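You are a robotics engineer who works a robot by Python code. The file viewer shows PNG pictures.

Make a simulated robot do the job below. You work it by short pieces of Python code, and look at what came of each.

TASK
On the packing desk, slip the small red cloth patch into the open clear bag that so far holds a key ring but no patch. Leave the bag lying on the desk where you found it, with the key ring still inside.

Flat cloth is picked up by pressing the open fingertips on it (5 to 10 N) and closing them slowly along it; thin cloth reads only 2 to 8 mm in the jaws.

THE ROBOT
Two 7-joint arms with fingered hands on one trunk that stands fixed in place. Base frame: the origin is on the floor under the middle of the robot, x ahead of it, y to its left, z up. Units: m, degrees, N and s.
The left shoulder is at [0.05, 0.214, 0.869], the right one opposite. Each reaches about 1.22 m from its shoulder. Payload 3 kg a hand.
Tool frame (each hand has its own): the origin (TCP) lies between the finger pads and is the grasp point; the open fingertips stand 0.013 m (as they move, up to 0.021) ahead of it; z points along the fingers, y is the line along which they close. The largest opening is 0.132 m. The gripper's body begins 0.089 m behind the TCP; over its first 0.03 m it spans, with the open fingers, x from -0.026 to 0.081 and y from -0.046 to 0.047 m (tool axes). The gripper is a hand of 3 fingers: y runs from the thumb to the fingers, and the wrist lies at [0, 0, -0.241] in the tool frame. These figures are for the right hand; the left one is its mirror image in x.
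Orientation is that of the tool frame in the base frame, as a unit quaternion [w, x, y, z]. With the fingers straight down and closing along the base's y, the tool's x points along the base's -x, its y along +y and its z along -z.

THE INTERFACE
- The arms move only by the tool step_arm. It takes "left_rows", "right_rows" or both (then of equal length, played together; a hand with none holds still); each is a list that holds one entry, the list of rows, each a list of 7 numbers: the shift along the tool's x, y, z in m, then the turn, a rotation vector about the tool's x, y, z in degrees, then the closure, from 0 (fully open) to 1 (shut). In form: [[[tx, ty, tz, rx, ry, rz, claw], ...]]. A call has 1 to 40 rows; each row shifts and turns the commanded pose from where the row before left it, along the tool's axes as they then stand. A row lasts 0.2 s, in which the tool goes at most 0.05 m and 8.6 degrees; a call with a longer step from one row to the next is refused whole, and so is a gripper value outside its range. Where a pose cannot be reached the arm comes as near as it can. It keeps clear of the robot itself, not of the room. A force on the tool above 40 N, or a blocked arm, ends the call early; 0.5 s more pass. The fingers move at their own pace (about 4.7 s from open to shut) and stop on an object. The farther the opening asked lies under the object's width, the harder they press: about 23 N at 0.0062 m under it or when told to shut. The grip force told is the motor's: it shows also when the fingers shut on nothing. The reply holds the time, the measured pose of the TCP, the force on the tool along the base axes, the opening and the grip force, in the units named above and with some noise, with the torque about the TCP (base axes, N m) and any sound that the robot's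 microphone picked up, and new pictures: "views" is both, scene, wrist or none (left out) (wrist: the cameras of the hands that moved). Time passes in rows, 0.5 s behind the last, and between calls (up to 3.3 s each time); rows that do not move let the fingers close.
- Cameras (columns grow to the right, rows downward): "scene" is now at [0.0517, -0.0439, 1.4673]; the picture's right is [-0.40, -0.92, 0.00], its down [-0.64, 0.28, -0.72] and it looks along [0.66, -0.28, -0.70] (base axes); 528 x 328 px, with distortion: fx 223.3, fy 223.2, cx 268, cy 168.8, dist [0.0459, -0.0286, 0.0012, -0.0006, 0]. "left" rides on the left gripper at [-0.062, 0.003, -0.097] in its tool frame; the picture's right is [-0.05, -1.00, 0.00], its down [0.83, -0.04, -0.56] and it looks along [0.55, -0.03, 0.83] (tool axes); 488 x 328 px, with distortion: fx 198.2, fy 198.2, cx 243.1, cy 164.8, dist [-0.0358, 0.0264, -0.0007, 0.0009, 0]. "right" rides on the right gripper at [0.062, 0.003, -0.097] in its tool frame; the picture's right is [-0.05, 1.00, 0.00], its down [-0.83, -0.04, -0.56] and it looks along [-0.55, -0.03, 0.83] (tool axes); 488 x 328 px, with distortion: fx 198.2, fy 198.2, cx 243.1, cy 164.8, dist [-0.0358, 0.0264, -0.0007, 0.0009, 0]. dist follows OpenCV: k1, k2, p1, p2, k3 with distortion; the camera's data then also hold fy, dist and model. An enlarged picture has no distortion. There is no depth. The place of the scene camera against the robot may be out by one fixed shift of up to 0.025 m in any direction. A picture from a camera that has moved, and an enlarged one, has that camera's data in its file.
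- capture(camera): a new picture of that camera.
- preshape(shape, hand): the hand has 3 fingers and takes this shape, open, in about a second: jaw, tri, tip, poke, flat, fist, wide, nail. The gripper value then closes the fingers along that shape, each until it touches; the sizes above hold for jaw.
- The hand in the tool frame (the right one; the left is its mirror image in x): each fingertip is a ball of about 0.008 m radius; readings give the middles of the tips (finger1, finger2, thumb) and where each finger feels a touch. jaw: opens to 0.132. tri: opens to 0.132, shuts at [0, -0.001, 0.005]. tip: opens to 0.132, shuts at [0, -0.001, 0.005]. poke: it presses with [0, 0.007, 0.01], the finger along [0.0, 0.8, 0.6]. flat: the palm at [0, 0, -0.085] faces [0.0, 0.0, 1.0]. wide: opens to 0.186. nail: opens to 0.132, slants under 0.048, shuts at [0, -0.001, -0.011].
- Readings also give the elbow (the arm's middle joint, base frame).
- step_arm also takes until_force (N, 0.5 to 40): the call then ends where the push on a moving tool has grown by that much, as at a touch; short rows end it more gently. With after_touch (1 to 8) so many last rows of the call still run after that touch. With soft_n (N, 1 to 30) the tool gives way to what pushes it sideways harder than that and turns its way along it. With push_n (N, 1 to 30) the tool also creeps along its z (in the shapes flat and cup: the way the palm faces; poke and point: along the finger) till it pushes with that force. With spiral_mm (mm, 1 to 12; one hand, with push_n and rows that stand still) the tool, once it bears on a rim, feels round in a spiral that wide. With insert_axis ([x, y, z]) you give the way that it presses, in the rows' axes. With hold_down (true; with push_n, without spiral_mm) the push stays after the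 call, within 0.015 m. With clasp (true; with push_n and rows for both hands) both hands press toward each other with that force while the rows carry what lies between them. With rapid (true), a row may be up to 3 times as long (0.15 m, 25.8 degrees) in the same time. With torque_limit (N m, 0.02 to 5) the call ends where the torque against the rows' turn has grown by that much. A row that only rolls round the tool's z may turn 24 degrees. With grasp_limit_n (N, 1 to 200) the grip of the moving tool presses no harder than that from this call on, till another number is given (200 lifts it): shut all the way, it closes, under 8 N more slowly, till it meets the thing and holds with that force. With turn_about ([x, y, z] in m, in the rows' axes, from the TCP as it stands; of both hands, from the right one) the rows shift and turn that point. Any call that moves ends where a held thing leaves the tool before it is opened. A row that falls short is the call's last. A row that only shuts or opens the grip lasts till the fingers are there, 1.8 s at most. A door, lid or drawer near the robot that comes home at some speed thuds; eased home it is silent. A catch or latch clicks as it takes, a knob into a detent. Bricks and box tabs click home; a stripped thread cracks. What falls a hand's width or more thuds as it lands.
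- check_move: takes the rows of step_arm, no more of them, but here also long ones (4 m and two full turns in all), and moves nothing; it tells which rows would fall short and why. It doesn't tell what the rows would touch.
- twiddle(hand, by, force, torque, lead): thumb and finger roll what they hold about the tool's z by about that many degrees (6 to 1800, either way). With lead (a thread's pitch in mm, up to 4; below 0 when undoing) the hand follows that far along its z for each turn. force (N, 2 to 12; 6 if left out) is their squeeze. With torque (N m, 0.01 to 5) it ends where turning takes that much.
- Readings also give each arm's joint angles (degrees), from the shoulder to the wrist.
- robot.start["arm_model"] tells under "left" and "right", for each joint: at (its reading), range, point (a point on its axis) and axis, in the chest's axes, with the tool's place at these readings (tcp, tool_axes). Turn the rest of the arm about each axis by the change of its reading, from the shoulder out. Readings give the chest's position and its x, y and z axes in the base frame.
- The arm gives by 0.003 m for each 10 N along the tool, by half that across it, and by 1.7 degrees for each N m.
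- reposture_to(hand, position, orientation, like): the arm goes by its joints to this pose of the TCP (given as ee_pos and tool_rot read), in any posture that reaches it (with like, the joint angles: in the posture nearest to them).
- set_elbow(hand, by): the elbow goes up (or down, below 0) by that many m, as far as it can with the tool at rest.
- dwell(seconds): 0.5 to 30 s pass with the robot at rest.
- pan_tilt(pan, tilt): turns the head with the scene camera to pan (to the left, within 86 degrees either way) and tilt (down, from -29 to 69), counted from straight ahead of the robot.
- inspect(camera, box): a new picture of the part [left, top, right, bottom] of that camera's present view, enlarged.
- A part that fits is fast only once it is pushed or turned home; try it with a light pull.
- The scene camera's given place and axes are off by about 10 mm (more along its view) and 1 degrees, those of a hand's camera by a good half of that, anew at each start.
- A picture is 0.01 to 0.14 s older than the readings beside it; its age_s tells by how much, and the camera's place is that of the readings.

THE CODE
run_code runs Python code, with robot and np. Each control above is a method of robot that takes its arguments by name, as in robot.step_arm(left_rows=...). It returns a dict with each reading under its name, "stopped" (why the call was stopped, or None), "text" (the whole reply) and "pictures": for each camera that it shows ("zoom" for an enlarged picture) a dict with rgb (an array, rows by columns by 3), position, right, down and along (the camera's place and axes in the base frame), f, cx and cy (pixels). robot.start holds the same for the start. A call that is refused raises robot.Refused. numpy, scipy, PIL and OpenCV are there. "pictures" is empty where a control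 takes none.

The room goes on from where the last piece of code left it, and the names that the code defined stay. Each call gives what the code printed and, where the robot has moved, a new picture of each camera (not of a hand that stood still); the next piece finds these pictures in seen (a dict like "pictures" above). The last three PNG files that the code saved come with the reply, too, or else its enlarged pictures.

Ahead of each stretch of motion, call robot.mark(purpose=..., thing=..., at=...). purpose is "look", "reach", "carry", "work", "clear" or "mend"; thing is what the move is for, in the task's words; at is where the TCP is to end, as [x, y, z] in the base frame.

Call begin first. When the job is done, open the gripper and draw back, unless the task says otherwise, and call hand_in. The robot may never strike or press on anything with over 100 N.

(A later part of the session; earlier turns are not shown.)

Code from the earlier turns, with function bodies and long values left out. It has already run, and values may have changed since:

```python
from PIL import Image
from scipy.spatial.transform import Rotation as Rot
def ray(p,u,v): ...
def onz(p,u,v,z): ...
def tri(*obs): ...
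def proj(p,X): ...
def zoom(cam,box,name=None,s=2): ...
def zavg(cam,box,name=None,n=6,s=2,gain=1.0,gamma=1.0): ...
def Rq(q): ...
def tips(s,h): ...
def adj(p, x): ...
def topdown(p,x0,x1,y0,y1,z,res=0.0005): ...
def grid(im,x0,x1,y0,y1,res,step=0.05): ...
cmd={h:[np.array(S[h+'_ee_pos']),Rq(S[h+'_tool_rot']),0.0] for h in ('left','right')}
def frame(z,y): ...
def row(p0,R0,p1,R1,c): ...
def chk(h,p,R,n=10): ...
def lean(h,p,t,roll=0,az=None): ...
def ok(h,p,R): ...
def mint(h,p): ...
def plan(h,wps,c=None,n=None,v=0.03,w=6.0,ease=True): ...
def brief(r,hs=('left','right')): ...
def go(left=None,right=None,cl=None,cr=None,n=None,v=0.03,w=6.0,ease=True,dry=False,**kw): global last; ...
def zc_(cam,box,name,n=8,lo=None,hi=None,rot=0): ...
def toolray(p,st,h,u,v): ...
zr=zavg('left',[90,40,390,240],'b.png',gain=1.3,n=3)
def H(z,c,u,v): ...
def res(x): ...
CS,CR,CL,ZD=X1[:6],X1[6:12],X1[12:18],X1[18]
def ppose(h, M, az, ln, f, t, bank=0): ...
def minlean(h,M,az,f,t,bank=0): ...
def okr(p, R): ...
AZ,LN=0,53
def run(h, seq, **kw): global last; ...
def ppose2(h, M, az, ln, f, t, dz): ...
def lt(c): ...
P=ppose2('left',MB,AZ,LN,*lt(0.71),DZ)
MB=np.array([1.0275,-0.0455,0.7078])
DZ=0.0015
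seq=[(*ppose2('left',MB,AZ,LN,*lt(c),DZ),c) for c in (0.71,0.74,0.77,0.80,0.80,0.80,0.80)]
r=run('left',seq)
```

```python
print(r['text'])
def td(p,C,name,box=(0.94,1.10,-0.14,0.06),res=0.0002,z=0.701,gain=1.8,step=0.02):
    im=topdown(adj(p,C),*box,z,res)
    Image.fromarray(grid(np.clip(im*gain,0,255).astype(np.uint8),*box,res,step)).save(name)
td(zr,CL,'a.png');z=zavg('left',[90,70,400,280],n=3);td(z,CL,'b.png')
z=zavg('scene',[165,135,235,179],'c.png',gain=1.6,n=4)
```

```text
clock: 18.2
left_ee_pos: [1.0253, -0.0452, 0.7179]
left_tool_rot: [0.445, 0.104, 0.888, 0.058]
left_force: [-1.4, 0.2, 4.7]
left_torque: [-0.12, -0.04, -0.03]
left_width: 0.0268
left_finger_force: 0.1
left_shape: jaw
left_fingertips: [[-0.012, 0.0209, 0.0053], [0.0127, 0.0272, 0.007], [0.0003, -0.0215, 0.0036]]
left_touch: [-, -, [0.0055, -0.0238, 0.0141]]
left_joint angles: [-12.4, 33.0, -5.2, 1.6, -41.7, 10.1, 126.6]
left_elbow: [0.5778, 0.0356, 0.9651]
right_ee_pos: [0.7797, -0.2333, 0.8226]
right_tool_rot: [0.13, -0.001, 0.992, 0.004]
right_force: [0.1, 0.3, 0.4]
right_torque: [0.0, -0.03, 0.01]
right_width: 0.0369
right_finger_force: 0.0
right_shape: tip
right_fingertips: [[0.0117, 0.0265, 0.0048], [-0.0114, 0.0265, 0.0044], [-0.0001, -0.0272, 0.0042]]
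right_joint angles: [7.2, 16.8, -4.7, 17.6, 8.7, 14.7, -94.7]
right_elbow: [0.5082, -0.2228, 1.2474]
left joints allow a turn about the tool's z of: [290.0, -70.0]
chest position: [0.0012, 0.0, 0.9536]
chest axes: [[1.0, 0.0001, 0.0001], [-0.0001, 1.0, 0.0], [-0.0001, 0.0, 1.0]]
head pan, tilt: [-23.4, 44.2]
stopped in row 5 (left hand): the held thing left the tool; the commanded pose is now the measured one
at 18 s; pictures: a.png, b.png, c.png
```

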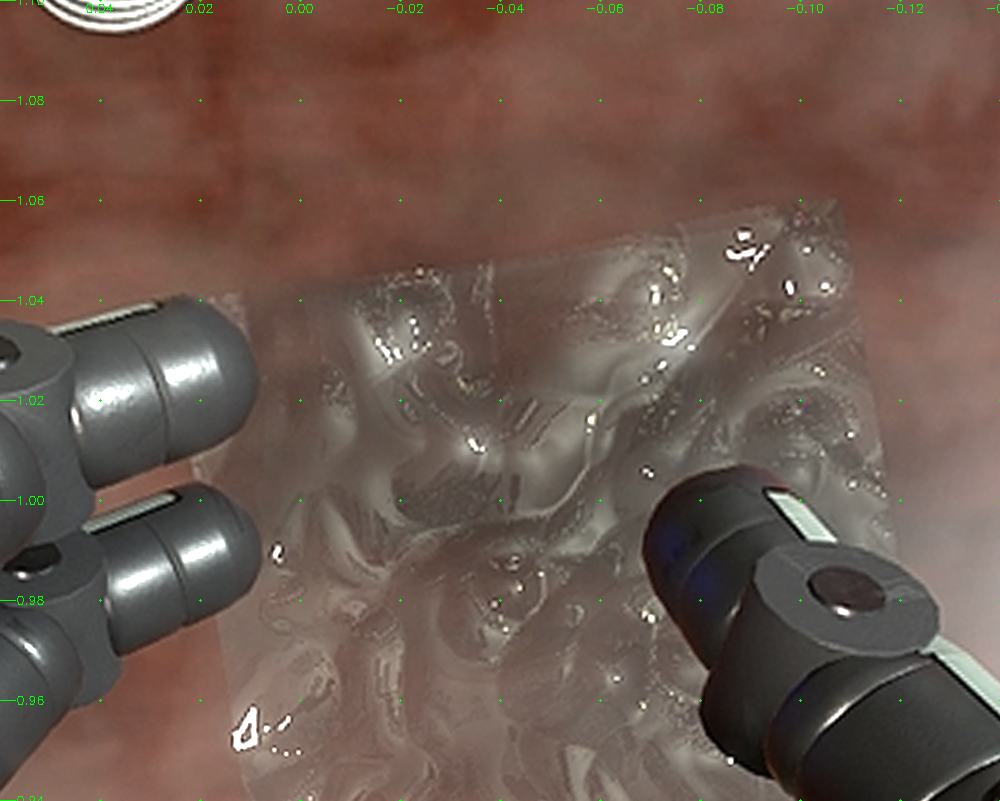

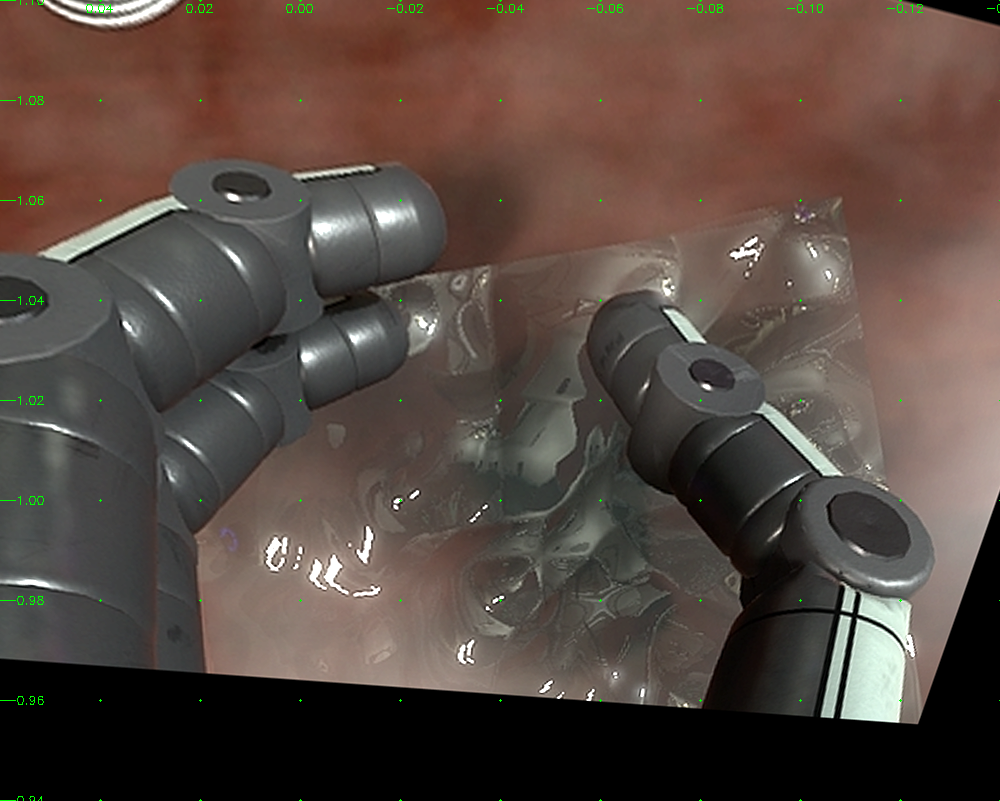

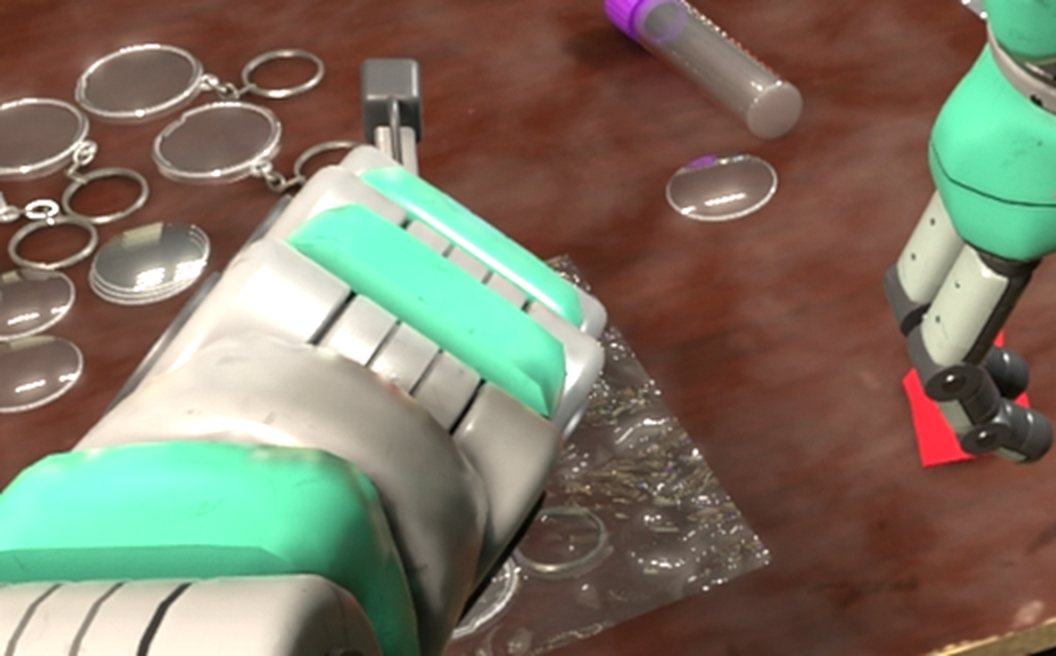

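```python
def nudge(h,df,dt,st=None):
    # move lower finger by df and thumb by dt in height
    st=st or last;p,R,c=cmd[h];T=np.array(st[h+'_fingertips']);f=p+R.apply(T[1]);t=p+R.apply(T[2])
    d=f-t;L=np.linalg.norm(d);ax=np.cross(d,[0,0,1]);ax/=np.linalg.norm(ax)
    Q=Rot.from_rotvec(ax*(df-dt)/L);m=(f+t)/2
    return m+Q.apply(p-m)+[0,0,(df+dt)/2],Q*R,c
r=run('left',[nudge('left',-0.002,-0.0012)]*4)
print(r['left_torque'],cmd['left'][0])
```

```text
t 19.4 stopped: None
left [1.0259, -0.0452, 0.7168] F [0.2, -0.2, 8.3] w 0.0263 ff 0.0 J [-12.2, 32.9, -5.2, 1.8, -41.3, 9.9, 126.8]
  tips [[-0.012, 0.0209, 0.0053], [0.0116, 0.0229, 0.0053], [0.0003, -0.0215, 0.0036]] 
  world [[1.04, -0.0276, 0.7269], [1.0265, -0.0202, 0.7089], [1.0257, -0.066, 0.7104]]
  left_mean force : [0.73, -0.08, 7.98]
  left_touch : [None, [0.0161, 0.0207, 0.0151], [0.0052, -0.0246, 0.0136]]
  right_mean force : [-0.33, -0.01, -0.37]
  left joints allow a turn about the tool's z of : [300.0, -70.0]
[-0.03, -0.02, 0.0] [ 1.0253 -0.0451  0.7164]
at 19 s; pictures: scene
```

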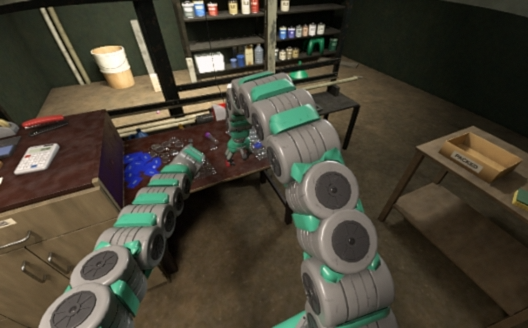

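```python
def keep(p,R,f0,t0,f1,t1,dz=0):
    # new pose so that the line f1-t1 lies as f0-t0 did, same middle
    f0,t0,f1,t1=map(np.array,(f0,t0,f1,t1))
    a=(f0-t0)/np.linalg.norm(f0-t0);b=(f1-t1)/np.linalg.norm(f1-t1)
    ax=np.cross(b,a);s=np.linalg.norm(ax)
    R1=R*Rot.from_rotvec(ax/max(s,1e-9)*np.arctan2(s,a@b))
    return p+R.apply((f0+t0)/2)-R1.apply((f1+t1)/2)+[0,0,dz],R1
def closeseq(h,cs,start=None,dz=0):
    p,R,c0=start or cmd[h];T=np.array(last[h+'_fingertips']);out=[]
    for c in cs:
        d=min((c-c0)*0.132,T[1][1]-T[2][1]-0.0155)/2
        out.append((*keep(p,R,T[1],T[2],T[1]-[0,d,0],T[2]+[0,d,0],dz),c))
    return out
z=zavg('left',[90,70,400,280],n=3);td(z,CL,'a.png')
r=run('left',closeseq('left',[0.83,0.86,0.86,0.86,0.86,0.86],dz=-0.0003))
print(r['left_torque'],cmd['left'][0])
z=zavg('left',[90,70,400,280],n=3);td(z,CL,'b.png')
```

```text
t 20.9 stopped: stopped in row 4 (left hand): the held thing left the tool; the commanded pose is now the measured one
left [1.0257, -0.0463, 0.7188] F [0.1, -0.5, 2.3] w 0.0177 ff 0.0 J [-12.3, 33.0, -5.4, 1.6, -41.8, 10.1, 124.2]
  tips [[-0.0123, 0.0169, 0.0052], [0.0121, 0.0228, 0.0083], [-0.0001, -0.0182, 0.0044]] 
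  world [[1.0397, -0.0335, 0.729], [1.029, -0.0209, 0.7098], [1.0264, -0.0638, 0.7121]]
  left_mean force : [-0.28, 0.83, 7.71]
  left_touch : [None, None, [0.0054, -0.0195, 0.0141]]
  right_mean force : [0.09, -0.2, -0.03]
  left joints allow a turn about the tool's z of : [290.0, -70.0]
  stopped in row 4 (left hand) : the held thing left the tool; the commanded pose is now the measured one
[-0.07, -0.01, -0.04] [ 1.0257 -0.0463  0.7188]
at 21 s; pictures: scene, left, a.png, b.png
```

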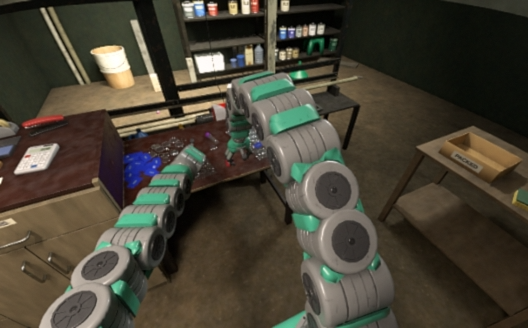

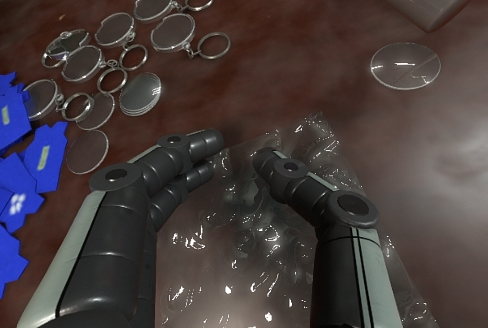

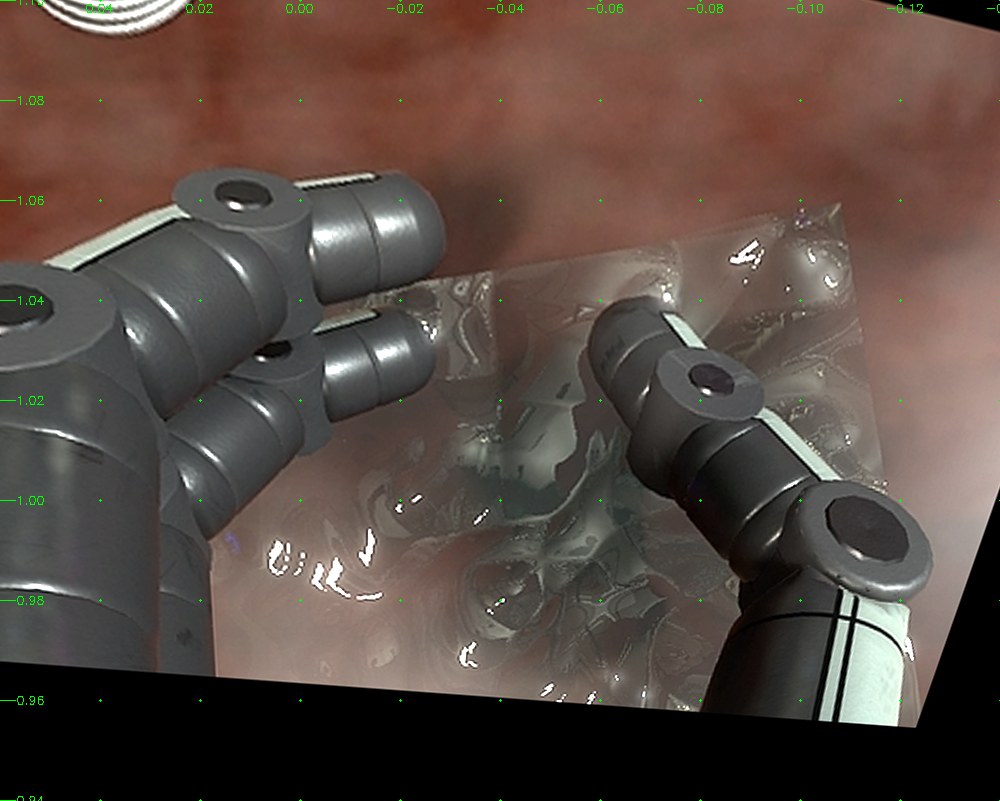

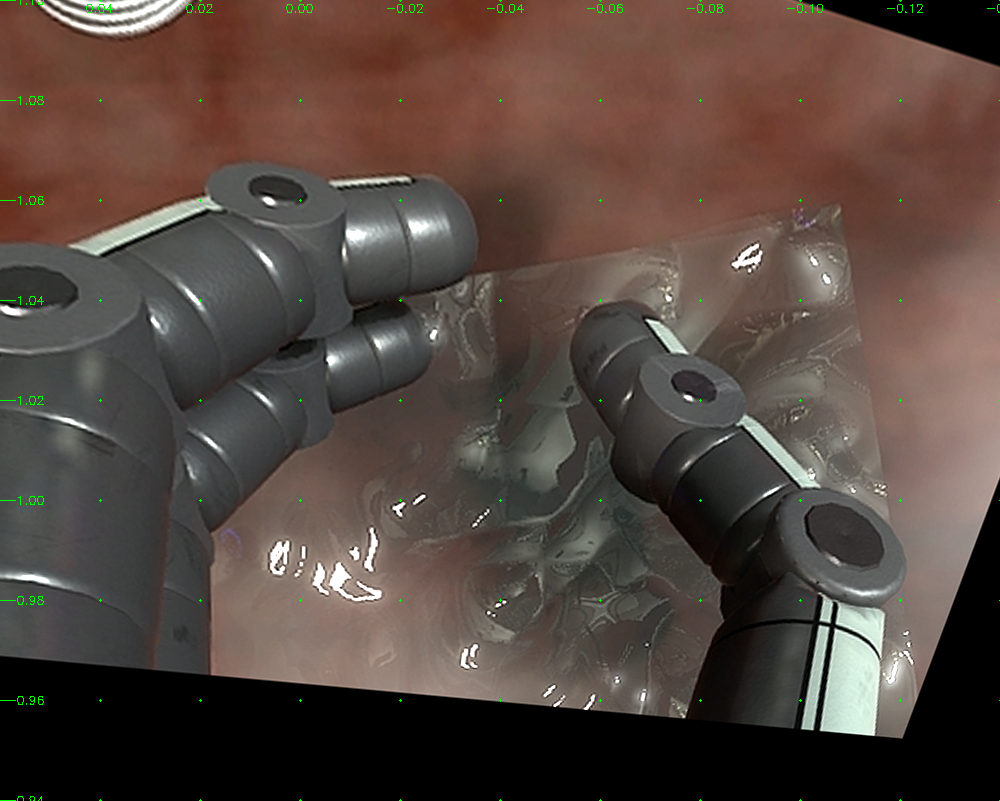

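```python
def anchor(c,which,pt,dz,az=AZ,ln=LN,lag=(0,0,0)):
    f,t=map(np.array,lt(c));t=t+lag
    p,R=ppose2('left',[0,0,0],az,ln,f,t,dz)
    return np.array(pt)-R.apply(f if which=='f' else t),R,c
robot.mark(purpose='mend',thing='top sheet of the open clear bag',at=[1.026,-0.034,0.718])
TH=np.array([1.0255,-0.0638,0.7115])
seq=[anchor(c,'t',TH,dz) for c,dz in [(0.82,0.0),(0.78,-0.001),(0.74,-0.001),(0.70,0),(0.67,0.001),(0.67,0.0018),(0.67,0.0018),(0.67,0.0018)]]
r=run('left',seq)
print(r['left_torque'],cmd['left'][0])
z=zavg('left',[90,70,400,280],n=3);td(z,CL,'b.png')
```

```text
t 23.0 stopped: None
left [1.0254, -0.0352, 0.7177] F [-0.4, -1.3, 5.5] w 0.0391 ff 0.1 J [-12.1, 32.3, -4.8, 2.7, -41.4, 9.2, 130.6]
  tips [[-0.0111, 0.0263, 0.0046], [0.0122, 0.0244, 0.0038], [-0.0002, -0.0282, 0.0031]] 
  world [[1.0384, -0.0112, 0.7272], [1.0237, -0.0091, 0.7091], [1.0251, -0.063, 0.7121]]
  left_mean force : [-0.41, 0.86, 5.45]
  left_touch : [None, [0.0163, 0.0243, 0.0136], None]
  right_mean force : [0.13, -0.02, 0.42]
  left joints allow a turn about the tool's z of : [300.0, -70.0]
[0.08, -0.03, 0.01] [ 1.0261 -0.033   0.7181]
at 23 s; pictures: scene, left, b.png
```

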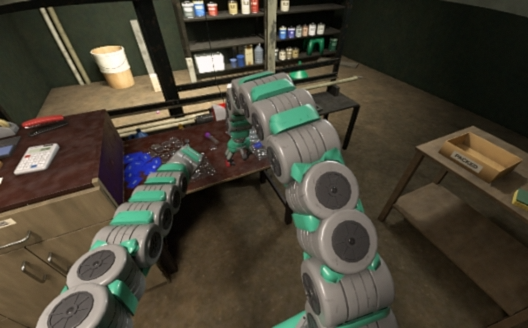

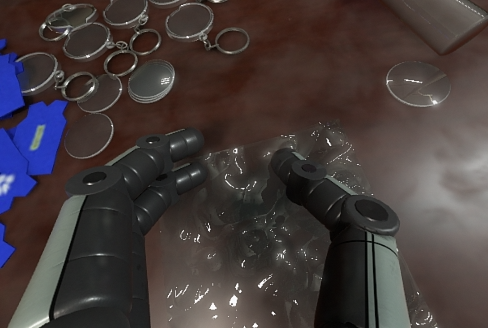

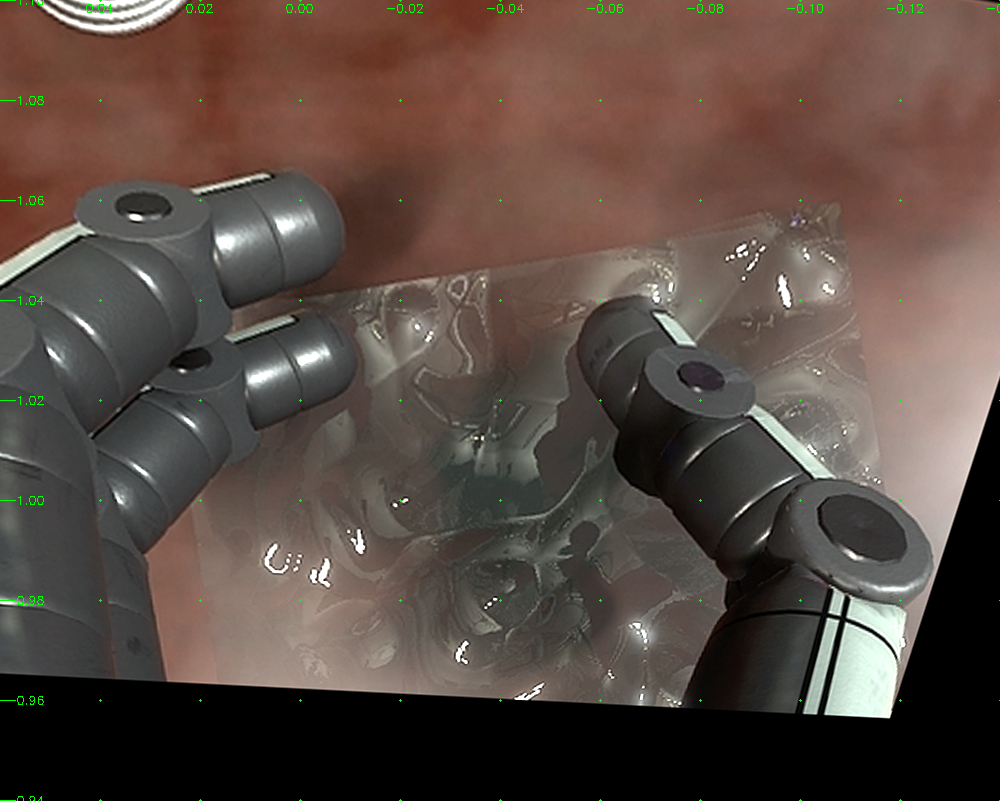

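```python
def dragseq(h,cs,c0,start=None,dzt=0,fix=1):
    p,R,_=start or cmd[h];T=np.array(last[h+'_fingertips']);out=[]
    for c in cs:
        d=min((c-c0)*0.132,T[1][1]-T[2][1]-0.0155)/2
        T1=T+np.array([[0,-d,0],[0,-d,0],[0,d,0]])
        p1,R1=keep(p,R,T[1],T[2],T1[1],T1[2])
        p1=p+R.apply(T[fix])-R1.apply(T1[fix])
        out.append((p1,R1,c))
    return out
robot.mark(purpose='work',thing='top sheet of the open clear bag',at=[1.026,-0.02,0.716])
st=nudge('left',0.0003,-0.0013)
r=run('left',[(st[0],st[1],0.70)]*2+dragseq('left',[0.73,0.76,0.76,0.76,0.76],0.70,st))
print(r['left_torque'],cmd['left'][0])
z=zavg('left',[90,70,400,280],n=3);td(z,CL,'b.png')
```

```text
t 25.0 stopped: stopped in row 5 (left hand): the held thing left the tool; the commanded pose is now the measured one
left [1.0256, -0.0313, 0.7175] F [-0.4, 1.8, 6.4] w 0.0295 ff 0.1 J [-12.7, 32.2, -4.5, 2.9, -44.0, 9.3, 130.1]
  tips [[-0.0119, 0.0244, 0.0052], [0.0118, 0.0253, 0.006], [0.0, -0.0226, 0.0044]] 
  world [[1.0397, -0.0101, 0.7283], [1.0266, -0.0039, 0.7096], [1.0264, -0.0532, 0.7105]]
  left_touch : [None, None, [0.0048, -0.0257, 0.0139]]
  left joints allow a turn about the tool's z of : [300.0, -70.0]
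  stopped in row 5 (left hand) : the held thing left the tool; the commanded pose is now the measured one
[-0.12, -0.02, 0.0] [ 1.0256 -0.0313  0.7175]
at 25 s; pictures: scene, left, b.png
```

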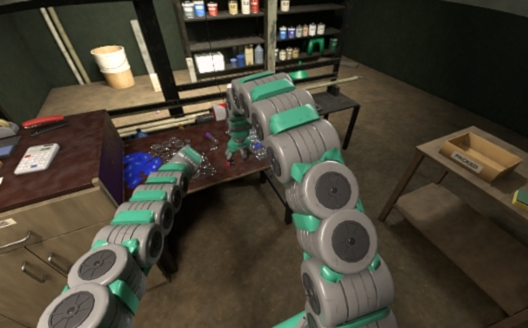

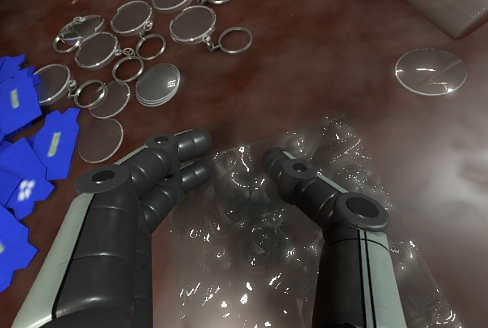

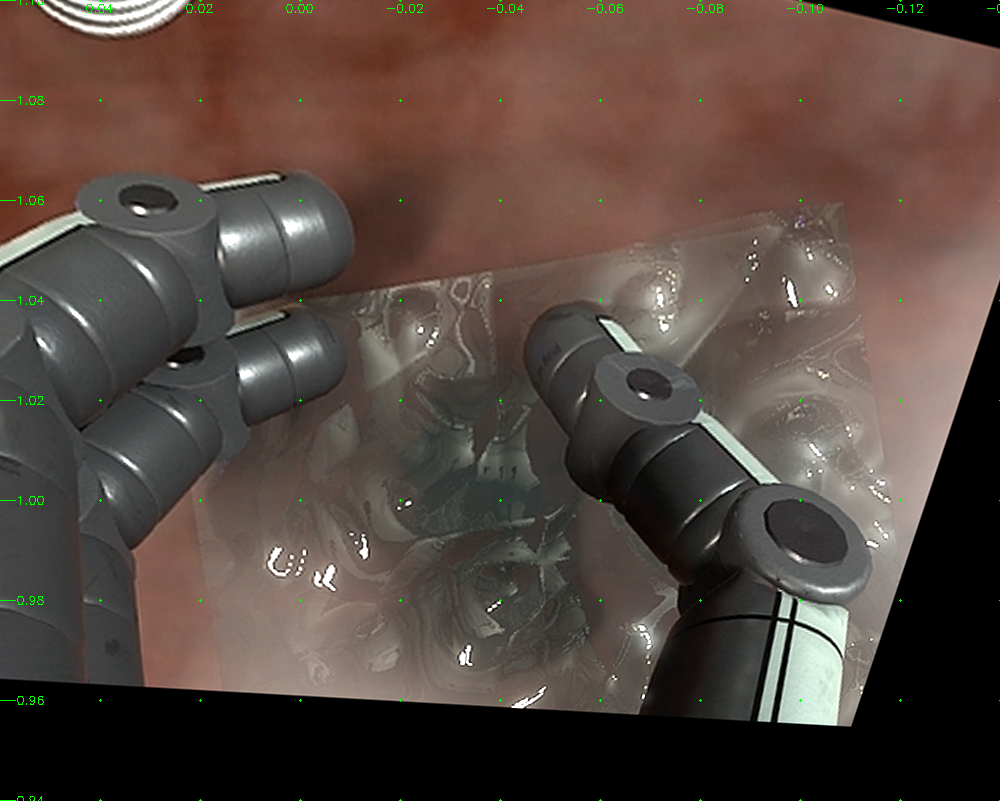

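```python
st=nudge('left',0.0025,0.0)
r=run('left',[(st[0]+[0,-d,0],st[1],0.76) for d in (0,0.002,0.004,0.006,0.008,0.010,0.012,0.012,0.012,0.012)])
print(r['left_torque'],cmd['left'][0])
z=zavg('left',[90,70,400,280],n=3);td(z,CL,'b.png')
```

```text
t 27.1 stopped: None
left [1.0254, -0.0434, 0.7196] F [0.2, 1.3, 4.5] w 0.0324 ff 0.0 J [-13.2, 33.5, -5.2, 0.6, -43.0, 11.4, 125.4]
  tips [[-0.0119, 0.0244, 0.0052], [0.0127, 0.0238, 0.0059], [-0.0005, -0.0272, 0.0038]] 
  world [[1.0395, -0.0228, 0.7315], [1.0256, -0.0168, 0.7121], [1.0254, -0.0695, 0.7112]]
  left_mean force : [-0.54, 1.74, 5.15]
  left_touch : [None, None, [0.0048, -0.0299, 0.015]]
  right_mean force : [0.35, 0.07, 0.04]
  left joints allow a turn about the tool's z of : [290.0, -50.0]
[-0.12, -0.02, 0.0] [ 1.0256 -0.0437  0.7186]
at 27 s; pictures: scene, left, b.png
```

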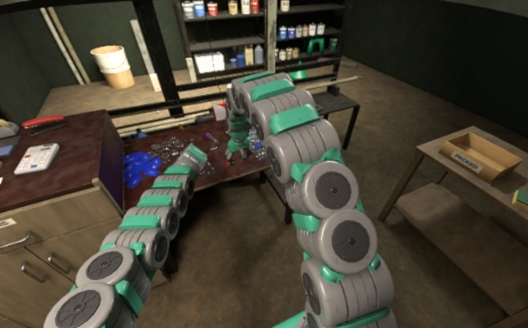

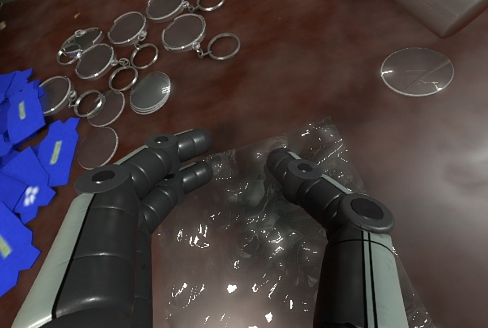

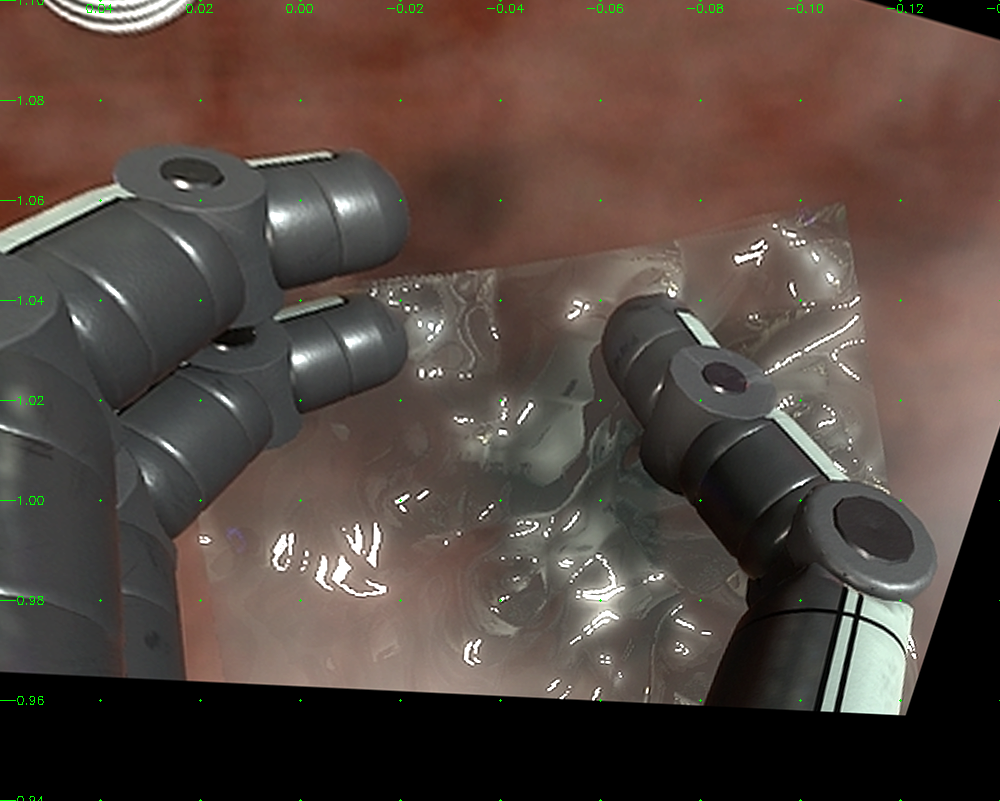

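```python
st=nudge('left',-0.0038,0.003)
r=run('left',[(st[0]+[-d,0,0],st[1],0.76) for d in (0,0,0.002,0.004,0.006,0.008,0.010,0.012,0.012,0.012)])
print(r['left_torque'],cmd['left'][0])
z=zavg('left',[90,70,400,280],n=3);td(z,CL,'b.png')
z=zavg('left',[150,115,330,235],'a.png',gain=1.8,n=3)
```

```text
t 29.2 stopped: None
left [1.0145, -0.0425, 0.7186] F [1.9, 0.6, 6.5] w 0.0314 ff 0.1 J [-15.3, 30.5, -2.8, 5.7, -48.9, 6.8, 139.9]
  tips [[-0.0119, 0.0244, 0.0052], [0.0119, 0.0238, 0.0043], [0.0003, -0.0264, 0.0033]] 
  world [[1.0286, -0.0206, 0.7279], [1.0139, -0.0171, 0.7095], [1.0138, -0.0685, 0.7132]]
  left_mean force : [1.61, 0.57, 5.91]
  left_touch : [None, [0.0165, 0.024, 0.0141], None]
  right_mean force : [0.44, -0.22, -0.24]
  left joints allow a turn about the tool's z of : [310.0, -70.0]
[0.19, -0.02, -0.02] [ 1.0136 -0.0426  0.7182]
at 29 s; pictures: scene, left, b.png, a.png
```

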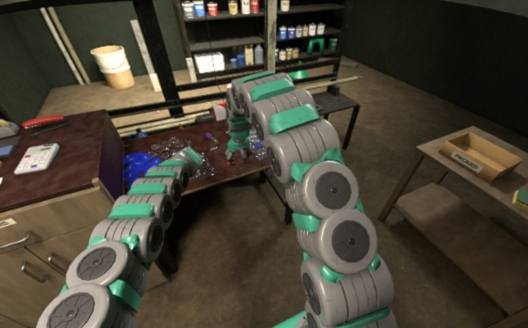

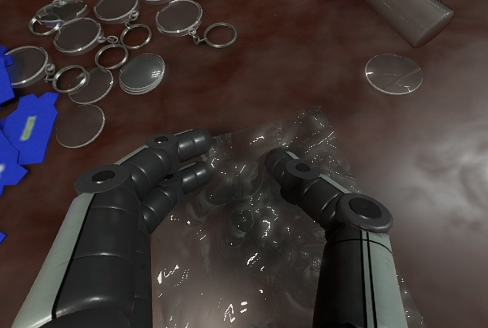

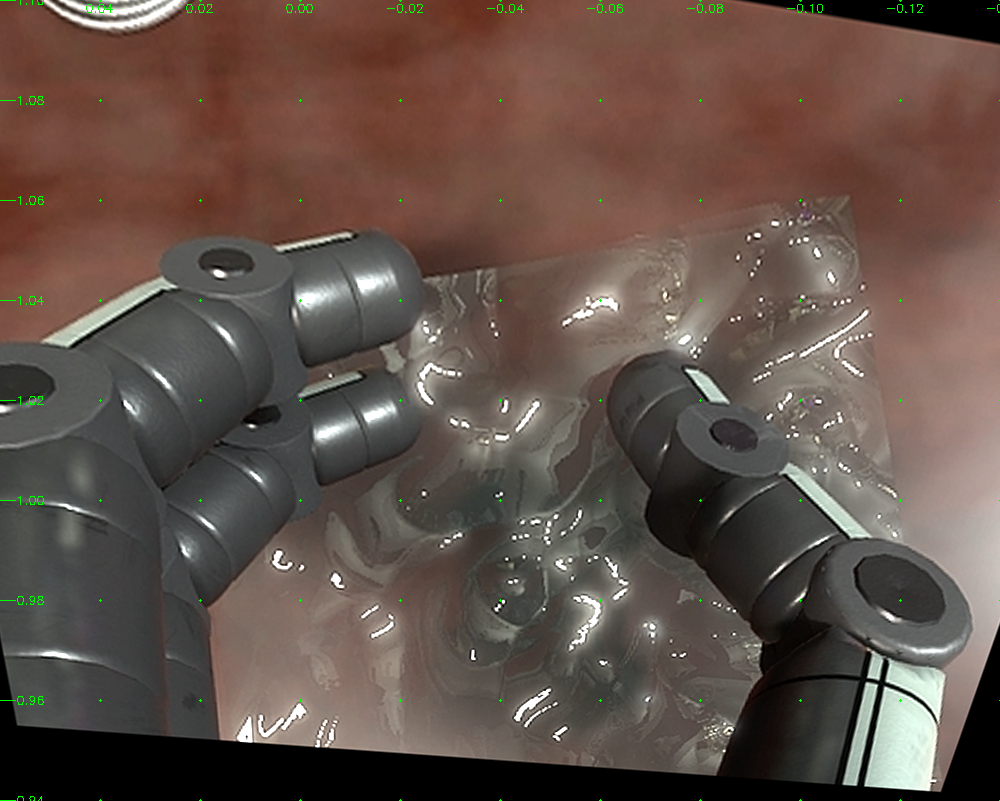

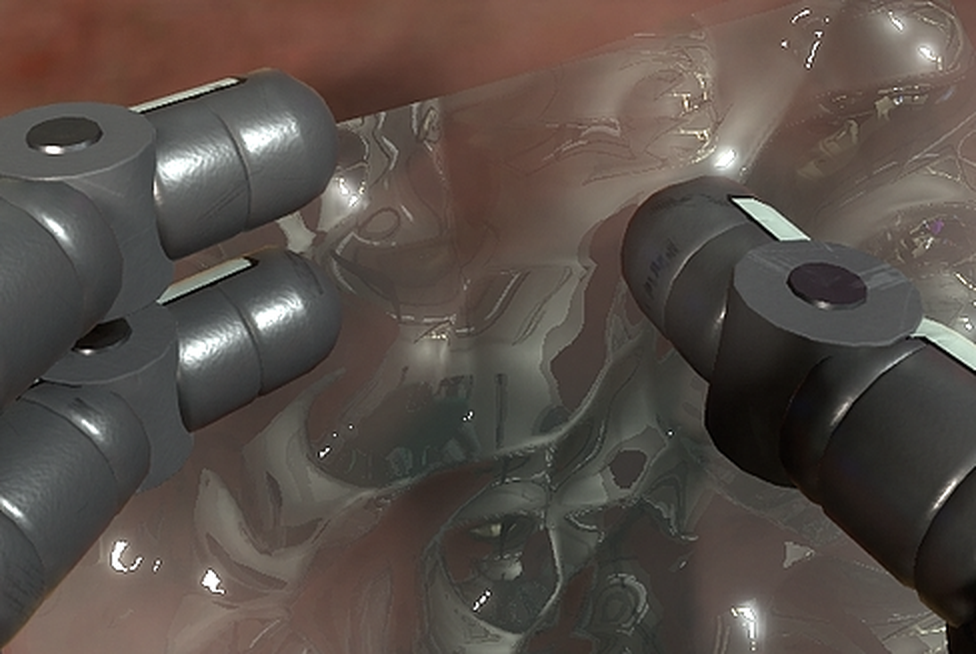

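```python
AZ,LN=8,70
MB=np.array([1.028,-0.044,0.708])
robot.mark(purpose='mend',thing='top sheet of the open clear bag',at=[1.026,-0.044,0.716])
P=ppose2('left',MB+[0,0,0.008],AZ,LN,*lt(0.6),0.001)
pm=ppose2('left',MB+[-0.008,0,0.009],2,58,*lt(0.7),0.001)
r=go(left=[pm,P],cl=0.6,n=6,until_force=12)
print(r['left_torque'],r['left_elbow'],cmd['left'][0])
z=zavg('right',[320,100,488,230],'a.png',gain=1.8,n=3);Image.open('a.png').rotate(180).save('a.png')
```

```text
t 30.9 stopped: None
left [1.0283, -0.0445, 0.7228] F [-0.3, 0.1, 0.5] w 0.0515 ff 0.1 J [-42.0, 36.7, 12.2, -0.5, -67.4, 8.1, 164.6]
  tips [[-0.0125, 0.0338, 0.0049], [0.0121, 0.0345, 0.0056], [-0.0008, -0.0353, 0.0041]] 
  world [[1.0343, -0.0118, 0.7377], [1.026, -0.0085, 0.7147], [1.0356, -0.0788, 0.7169]]
  left joints allow a turn about the tool's z of : [360.0, -10.0]
[0.02, 0.02, -0.01] [0.531, -0.0281, 0.8954] [ 1.0264 -0.0443  0.7238]
at 31 s; pictures: scene, left, a.png
```

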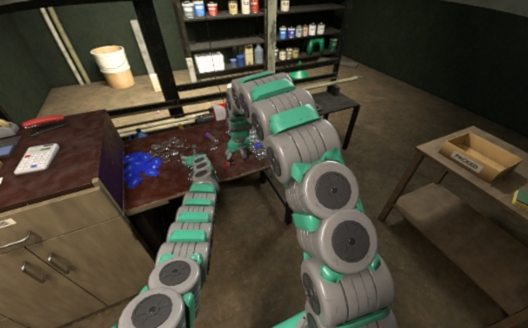

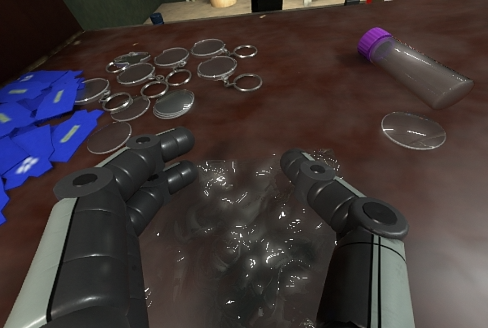

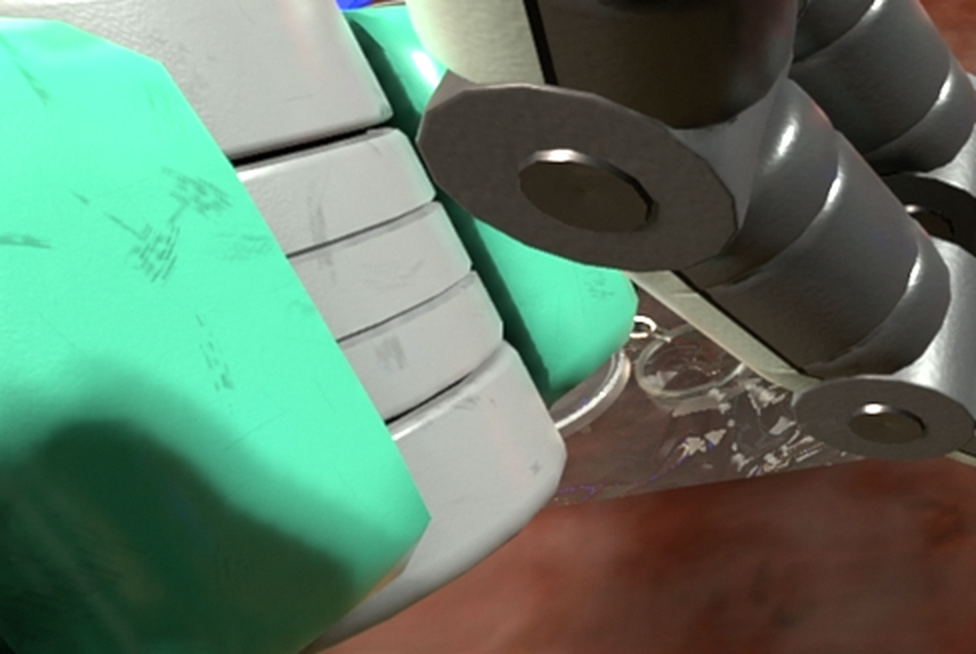

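```python
robot.mark(purpose='reach',thing='top sheet of the open clear bag',at=[1.026,-0.044,0.716])
st=nudge('left',0.0005,-0.0005)
r=run('left',[(st[0]+[0,0,-d],st[1],0.6) for d in (0.002,0.004,0.005,0.006,0.0065,0.007,0.007,0.007,0.007)],until_force=12)
print(r['left_torque'],cmd['left'][0])
```

```text
t 33.0 stopped: None
left [1.0275, -0.0444, 0.7164] F [0.9, -0.2, 1.4] w 0.0514 ff 0.1 J [-40.7, 37.4, 11.2, -1.3, -67.2, 8.5, 164.1]
  tips [[-0.0125, 0.0338, 0.0049], [0.0121, 0.0345, 0.0056], [-0.0008, -0.0353, 0.0041]] 
  world [[1.0333, -0.0119, 0.7317], [1.0251, -0.0083, 0.7088], [1.0349, -0.0786, 0.7101]]
  left_mean force : [-0.06, 0.14, 1.35]
  right_mean force : [0.25, -0.01, -0.34]
  left joints allow a turn about the tool's z of : [360.0, -10.0]
[-0.03, -0.02, -0.01] [ 1.0264 -0.0444  0.7168]
at 33 s; pictures: scene, left
```

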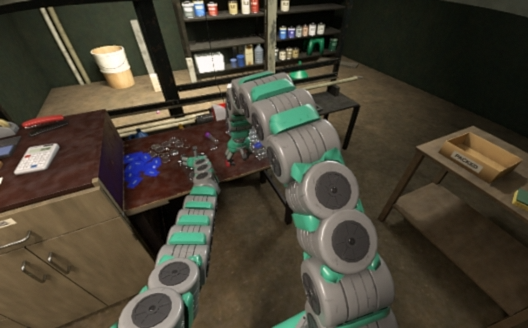

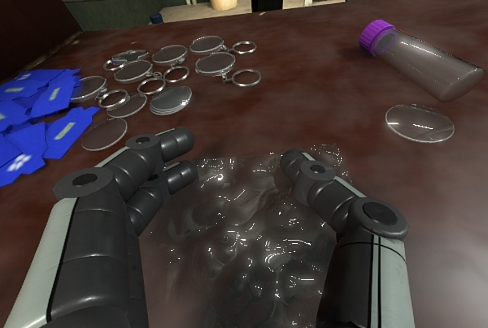

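```python
st=nudge('left',-0.0018,-0.0012)
r=run('left',[st]*4)
print(r['left_torque'],cmd['left'][0])
def touches(r,h):
    T=np.array(r[h+'_fingertips'])
    for i,t in enumerate(r.get(h+'_touch',[])):
        if t is not None: print('touch',i,np.array(t)-T[i],'world',np.array(r[h+'_ee_pos'])+Rq(r[h+'_tool_rot']).apply(t))
    print('down in tool',Rq(r[h+'_tool_rot']).inv().apply([0,0,-1]))
touches(r,'left')
z=zavg('left',[90,100,400,310],n=3);td(z,CL,'b.png')
```

```text
t 34.2 stopped: None
left [1.0267, -0.044, 0.7154] F [1.1, 0.0, 3.6] w 0.0532 ff 0.0 J [-41.2, 37.5, 11.5, -1.3, -67.0, 8.4, 164.3]
  tips [[-0.0125, 0.0338, 0.0049], [0.0121, 0.0345, 0.0056], [0.0003, -0.0353, 0.0034]] 
  world [[1.0324, -0.0115, 0.7306], [1.0243, -0.0079, 0.7077], [1.0332, -0.0782, 0.7085]]
  left_mean force : [0.9, -0.45, 4.6]
  left_touch : [None, None, [0.0059, -0.039, 0.0125]]
  right_mean force : [0.15, 0.16, -0.09]
  left joints allow a turn about the tool's z of : [360.0, -10.0]
[-0.12, -0.05, 0.02] [ 1.0264 -0.0443  0.7153]
touch 2 [ 0.0056 -0.0037  0.0091] world [ 1.04   -0.0799  0.6996]
down in tool [ 0.9281 -0.1562  0.338 ]
at 34 s; pictures: scene, b.png
```

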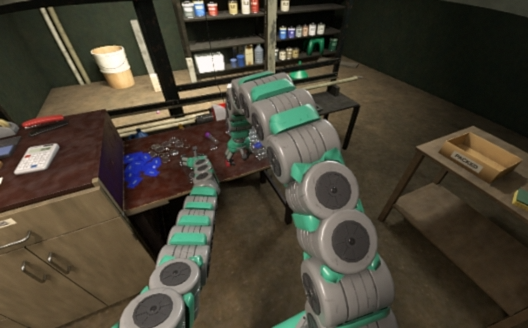

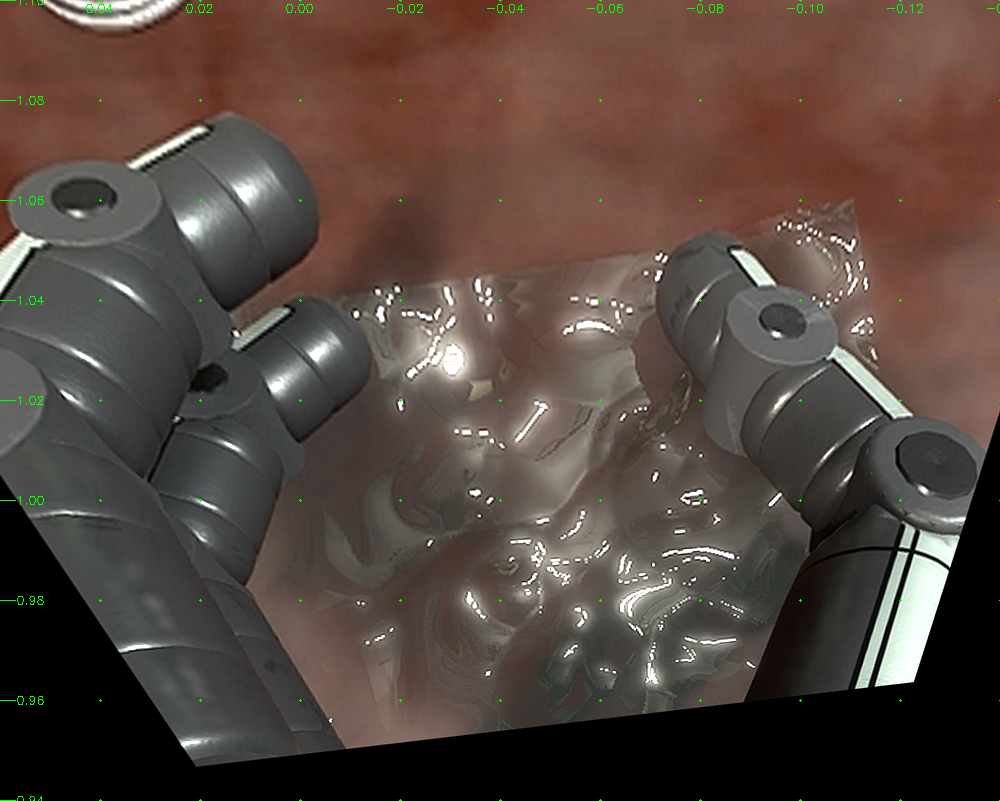

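```python
robot.mark(purpose='work',thing='top sheet of the open clear bag',at=[1.026,-0.044,0.715])
st=nudge('left',-0.0009,0.0003)
r=run('left',[st]+closeseq('left',[0.63,0.66,0.69,0.69,0.69,0.69],start=st))
print(r['left_torque'],cmd['left'][0]);touches(r,'left')
z=zavg('left',[90,100,400,310],n=3);td(z,CL,'b.png')
z=zavg('left',[140,110,360,258],'a.png',gain=1.8,n=3)
```

```text
t 36.4 stopped: stopped in row 6 (left hand): the held thing left the tool; the commanded pose is now the measured one
left [1.027, -0.0437, 0.7153] F [-0.2, 0.7, 2.0] w 0.0419 ff 0.1 J [-40.7, 37.4, 11.2, -1.3, -67.1, 8.6, 163.3]
  tips [[-0.0121, 0.0292, 0.0055], [0.0111, 0.0291, 0.0048], [-0.0002, -0.0298, 0.0034]] 
  world [[1.0338, -0.0158, 0.7296], [1.0248, -0.013, 0.7084], [1.033, -0.0725, 0.7092]]
  left_mean force : [-0.14, 0.02, 4.5]
  right_mean force : [0.05, 0.07, -0.28]
  left joints allow a turn about the tool's z of : [360.0, -10.0]
  stopped in row 6 (left hand) : the held thing left the tool; the commanded pose is now the measured one
[-0.03, 0.04, -0.03] [ 1.027  -0.0437  0.7153]
down in tool [ 0.9244 -0.1712  0.3409]
at 37 s; pictures: scene, left, b.png, a.png
```

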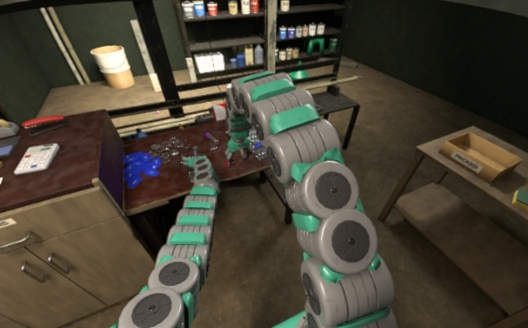

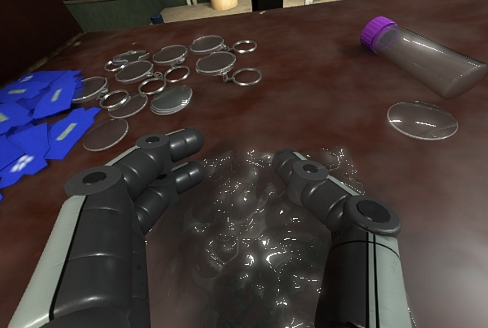

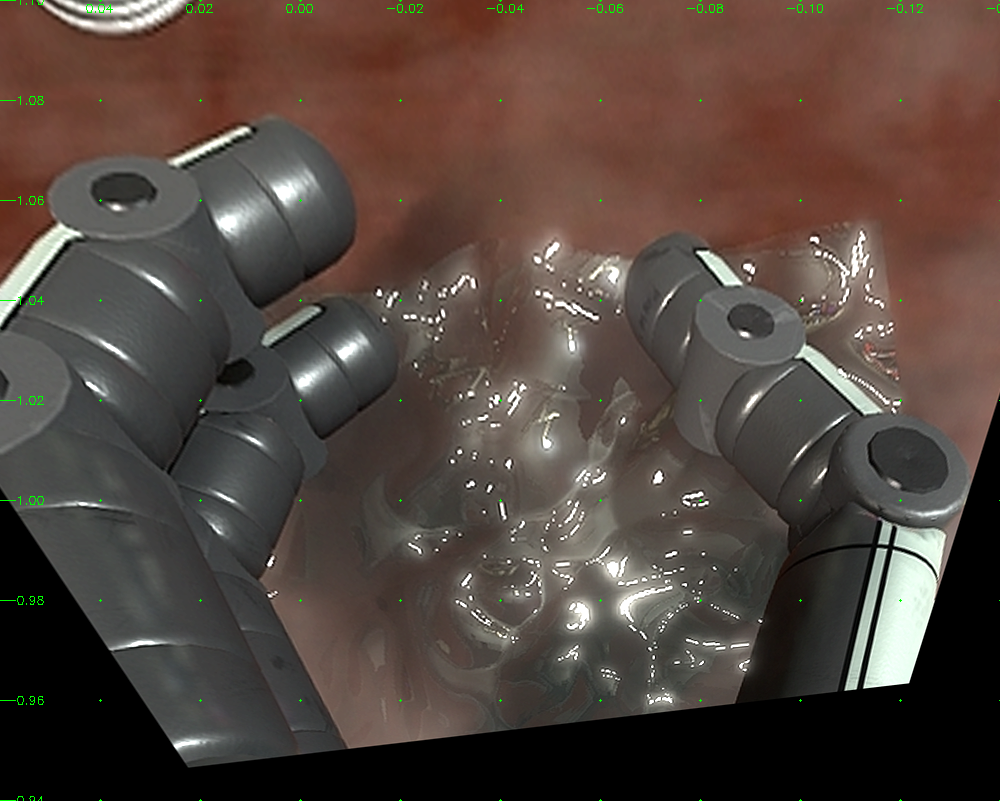

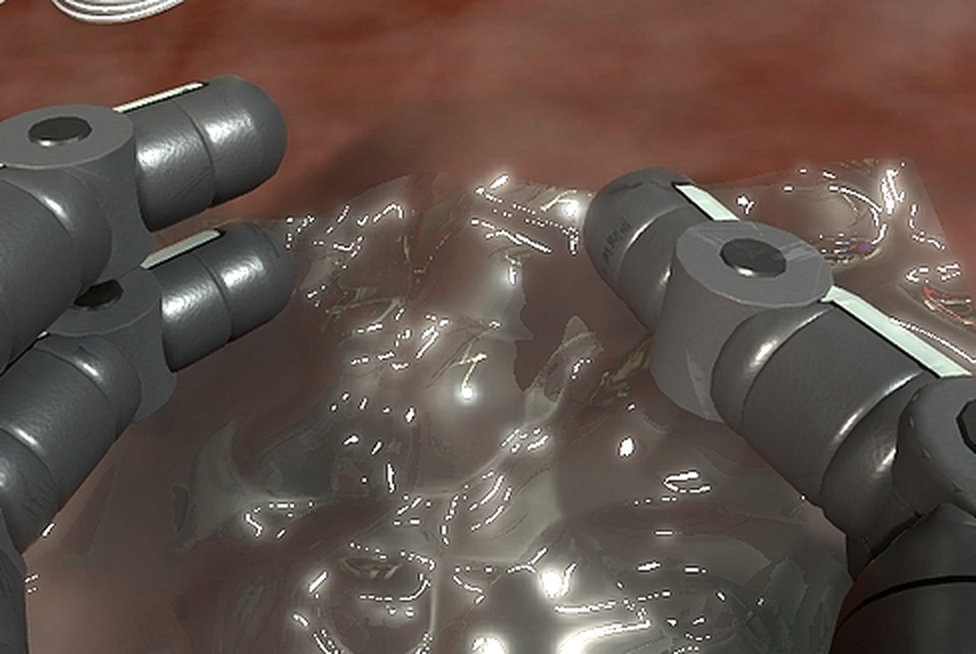

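```python
z=zc_('left',[195,130,285,190],'a.png',lo=20,hi=110)
z=zc_('left',[285,125,375,185],'b.png',lo=20,hi=130)
z=zavg('scene',[165,135,235,179],'c.png',gain=1.6,n=4)
```

```text
at 37 s; pictures: a.png, b.png, c.png
```

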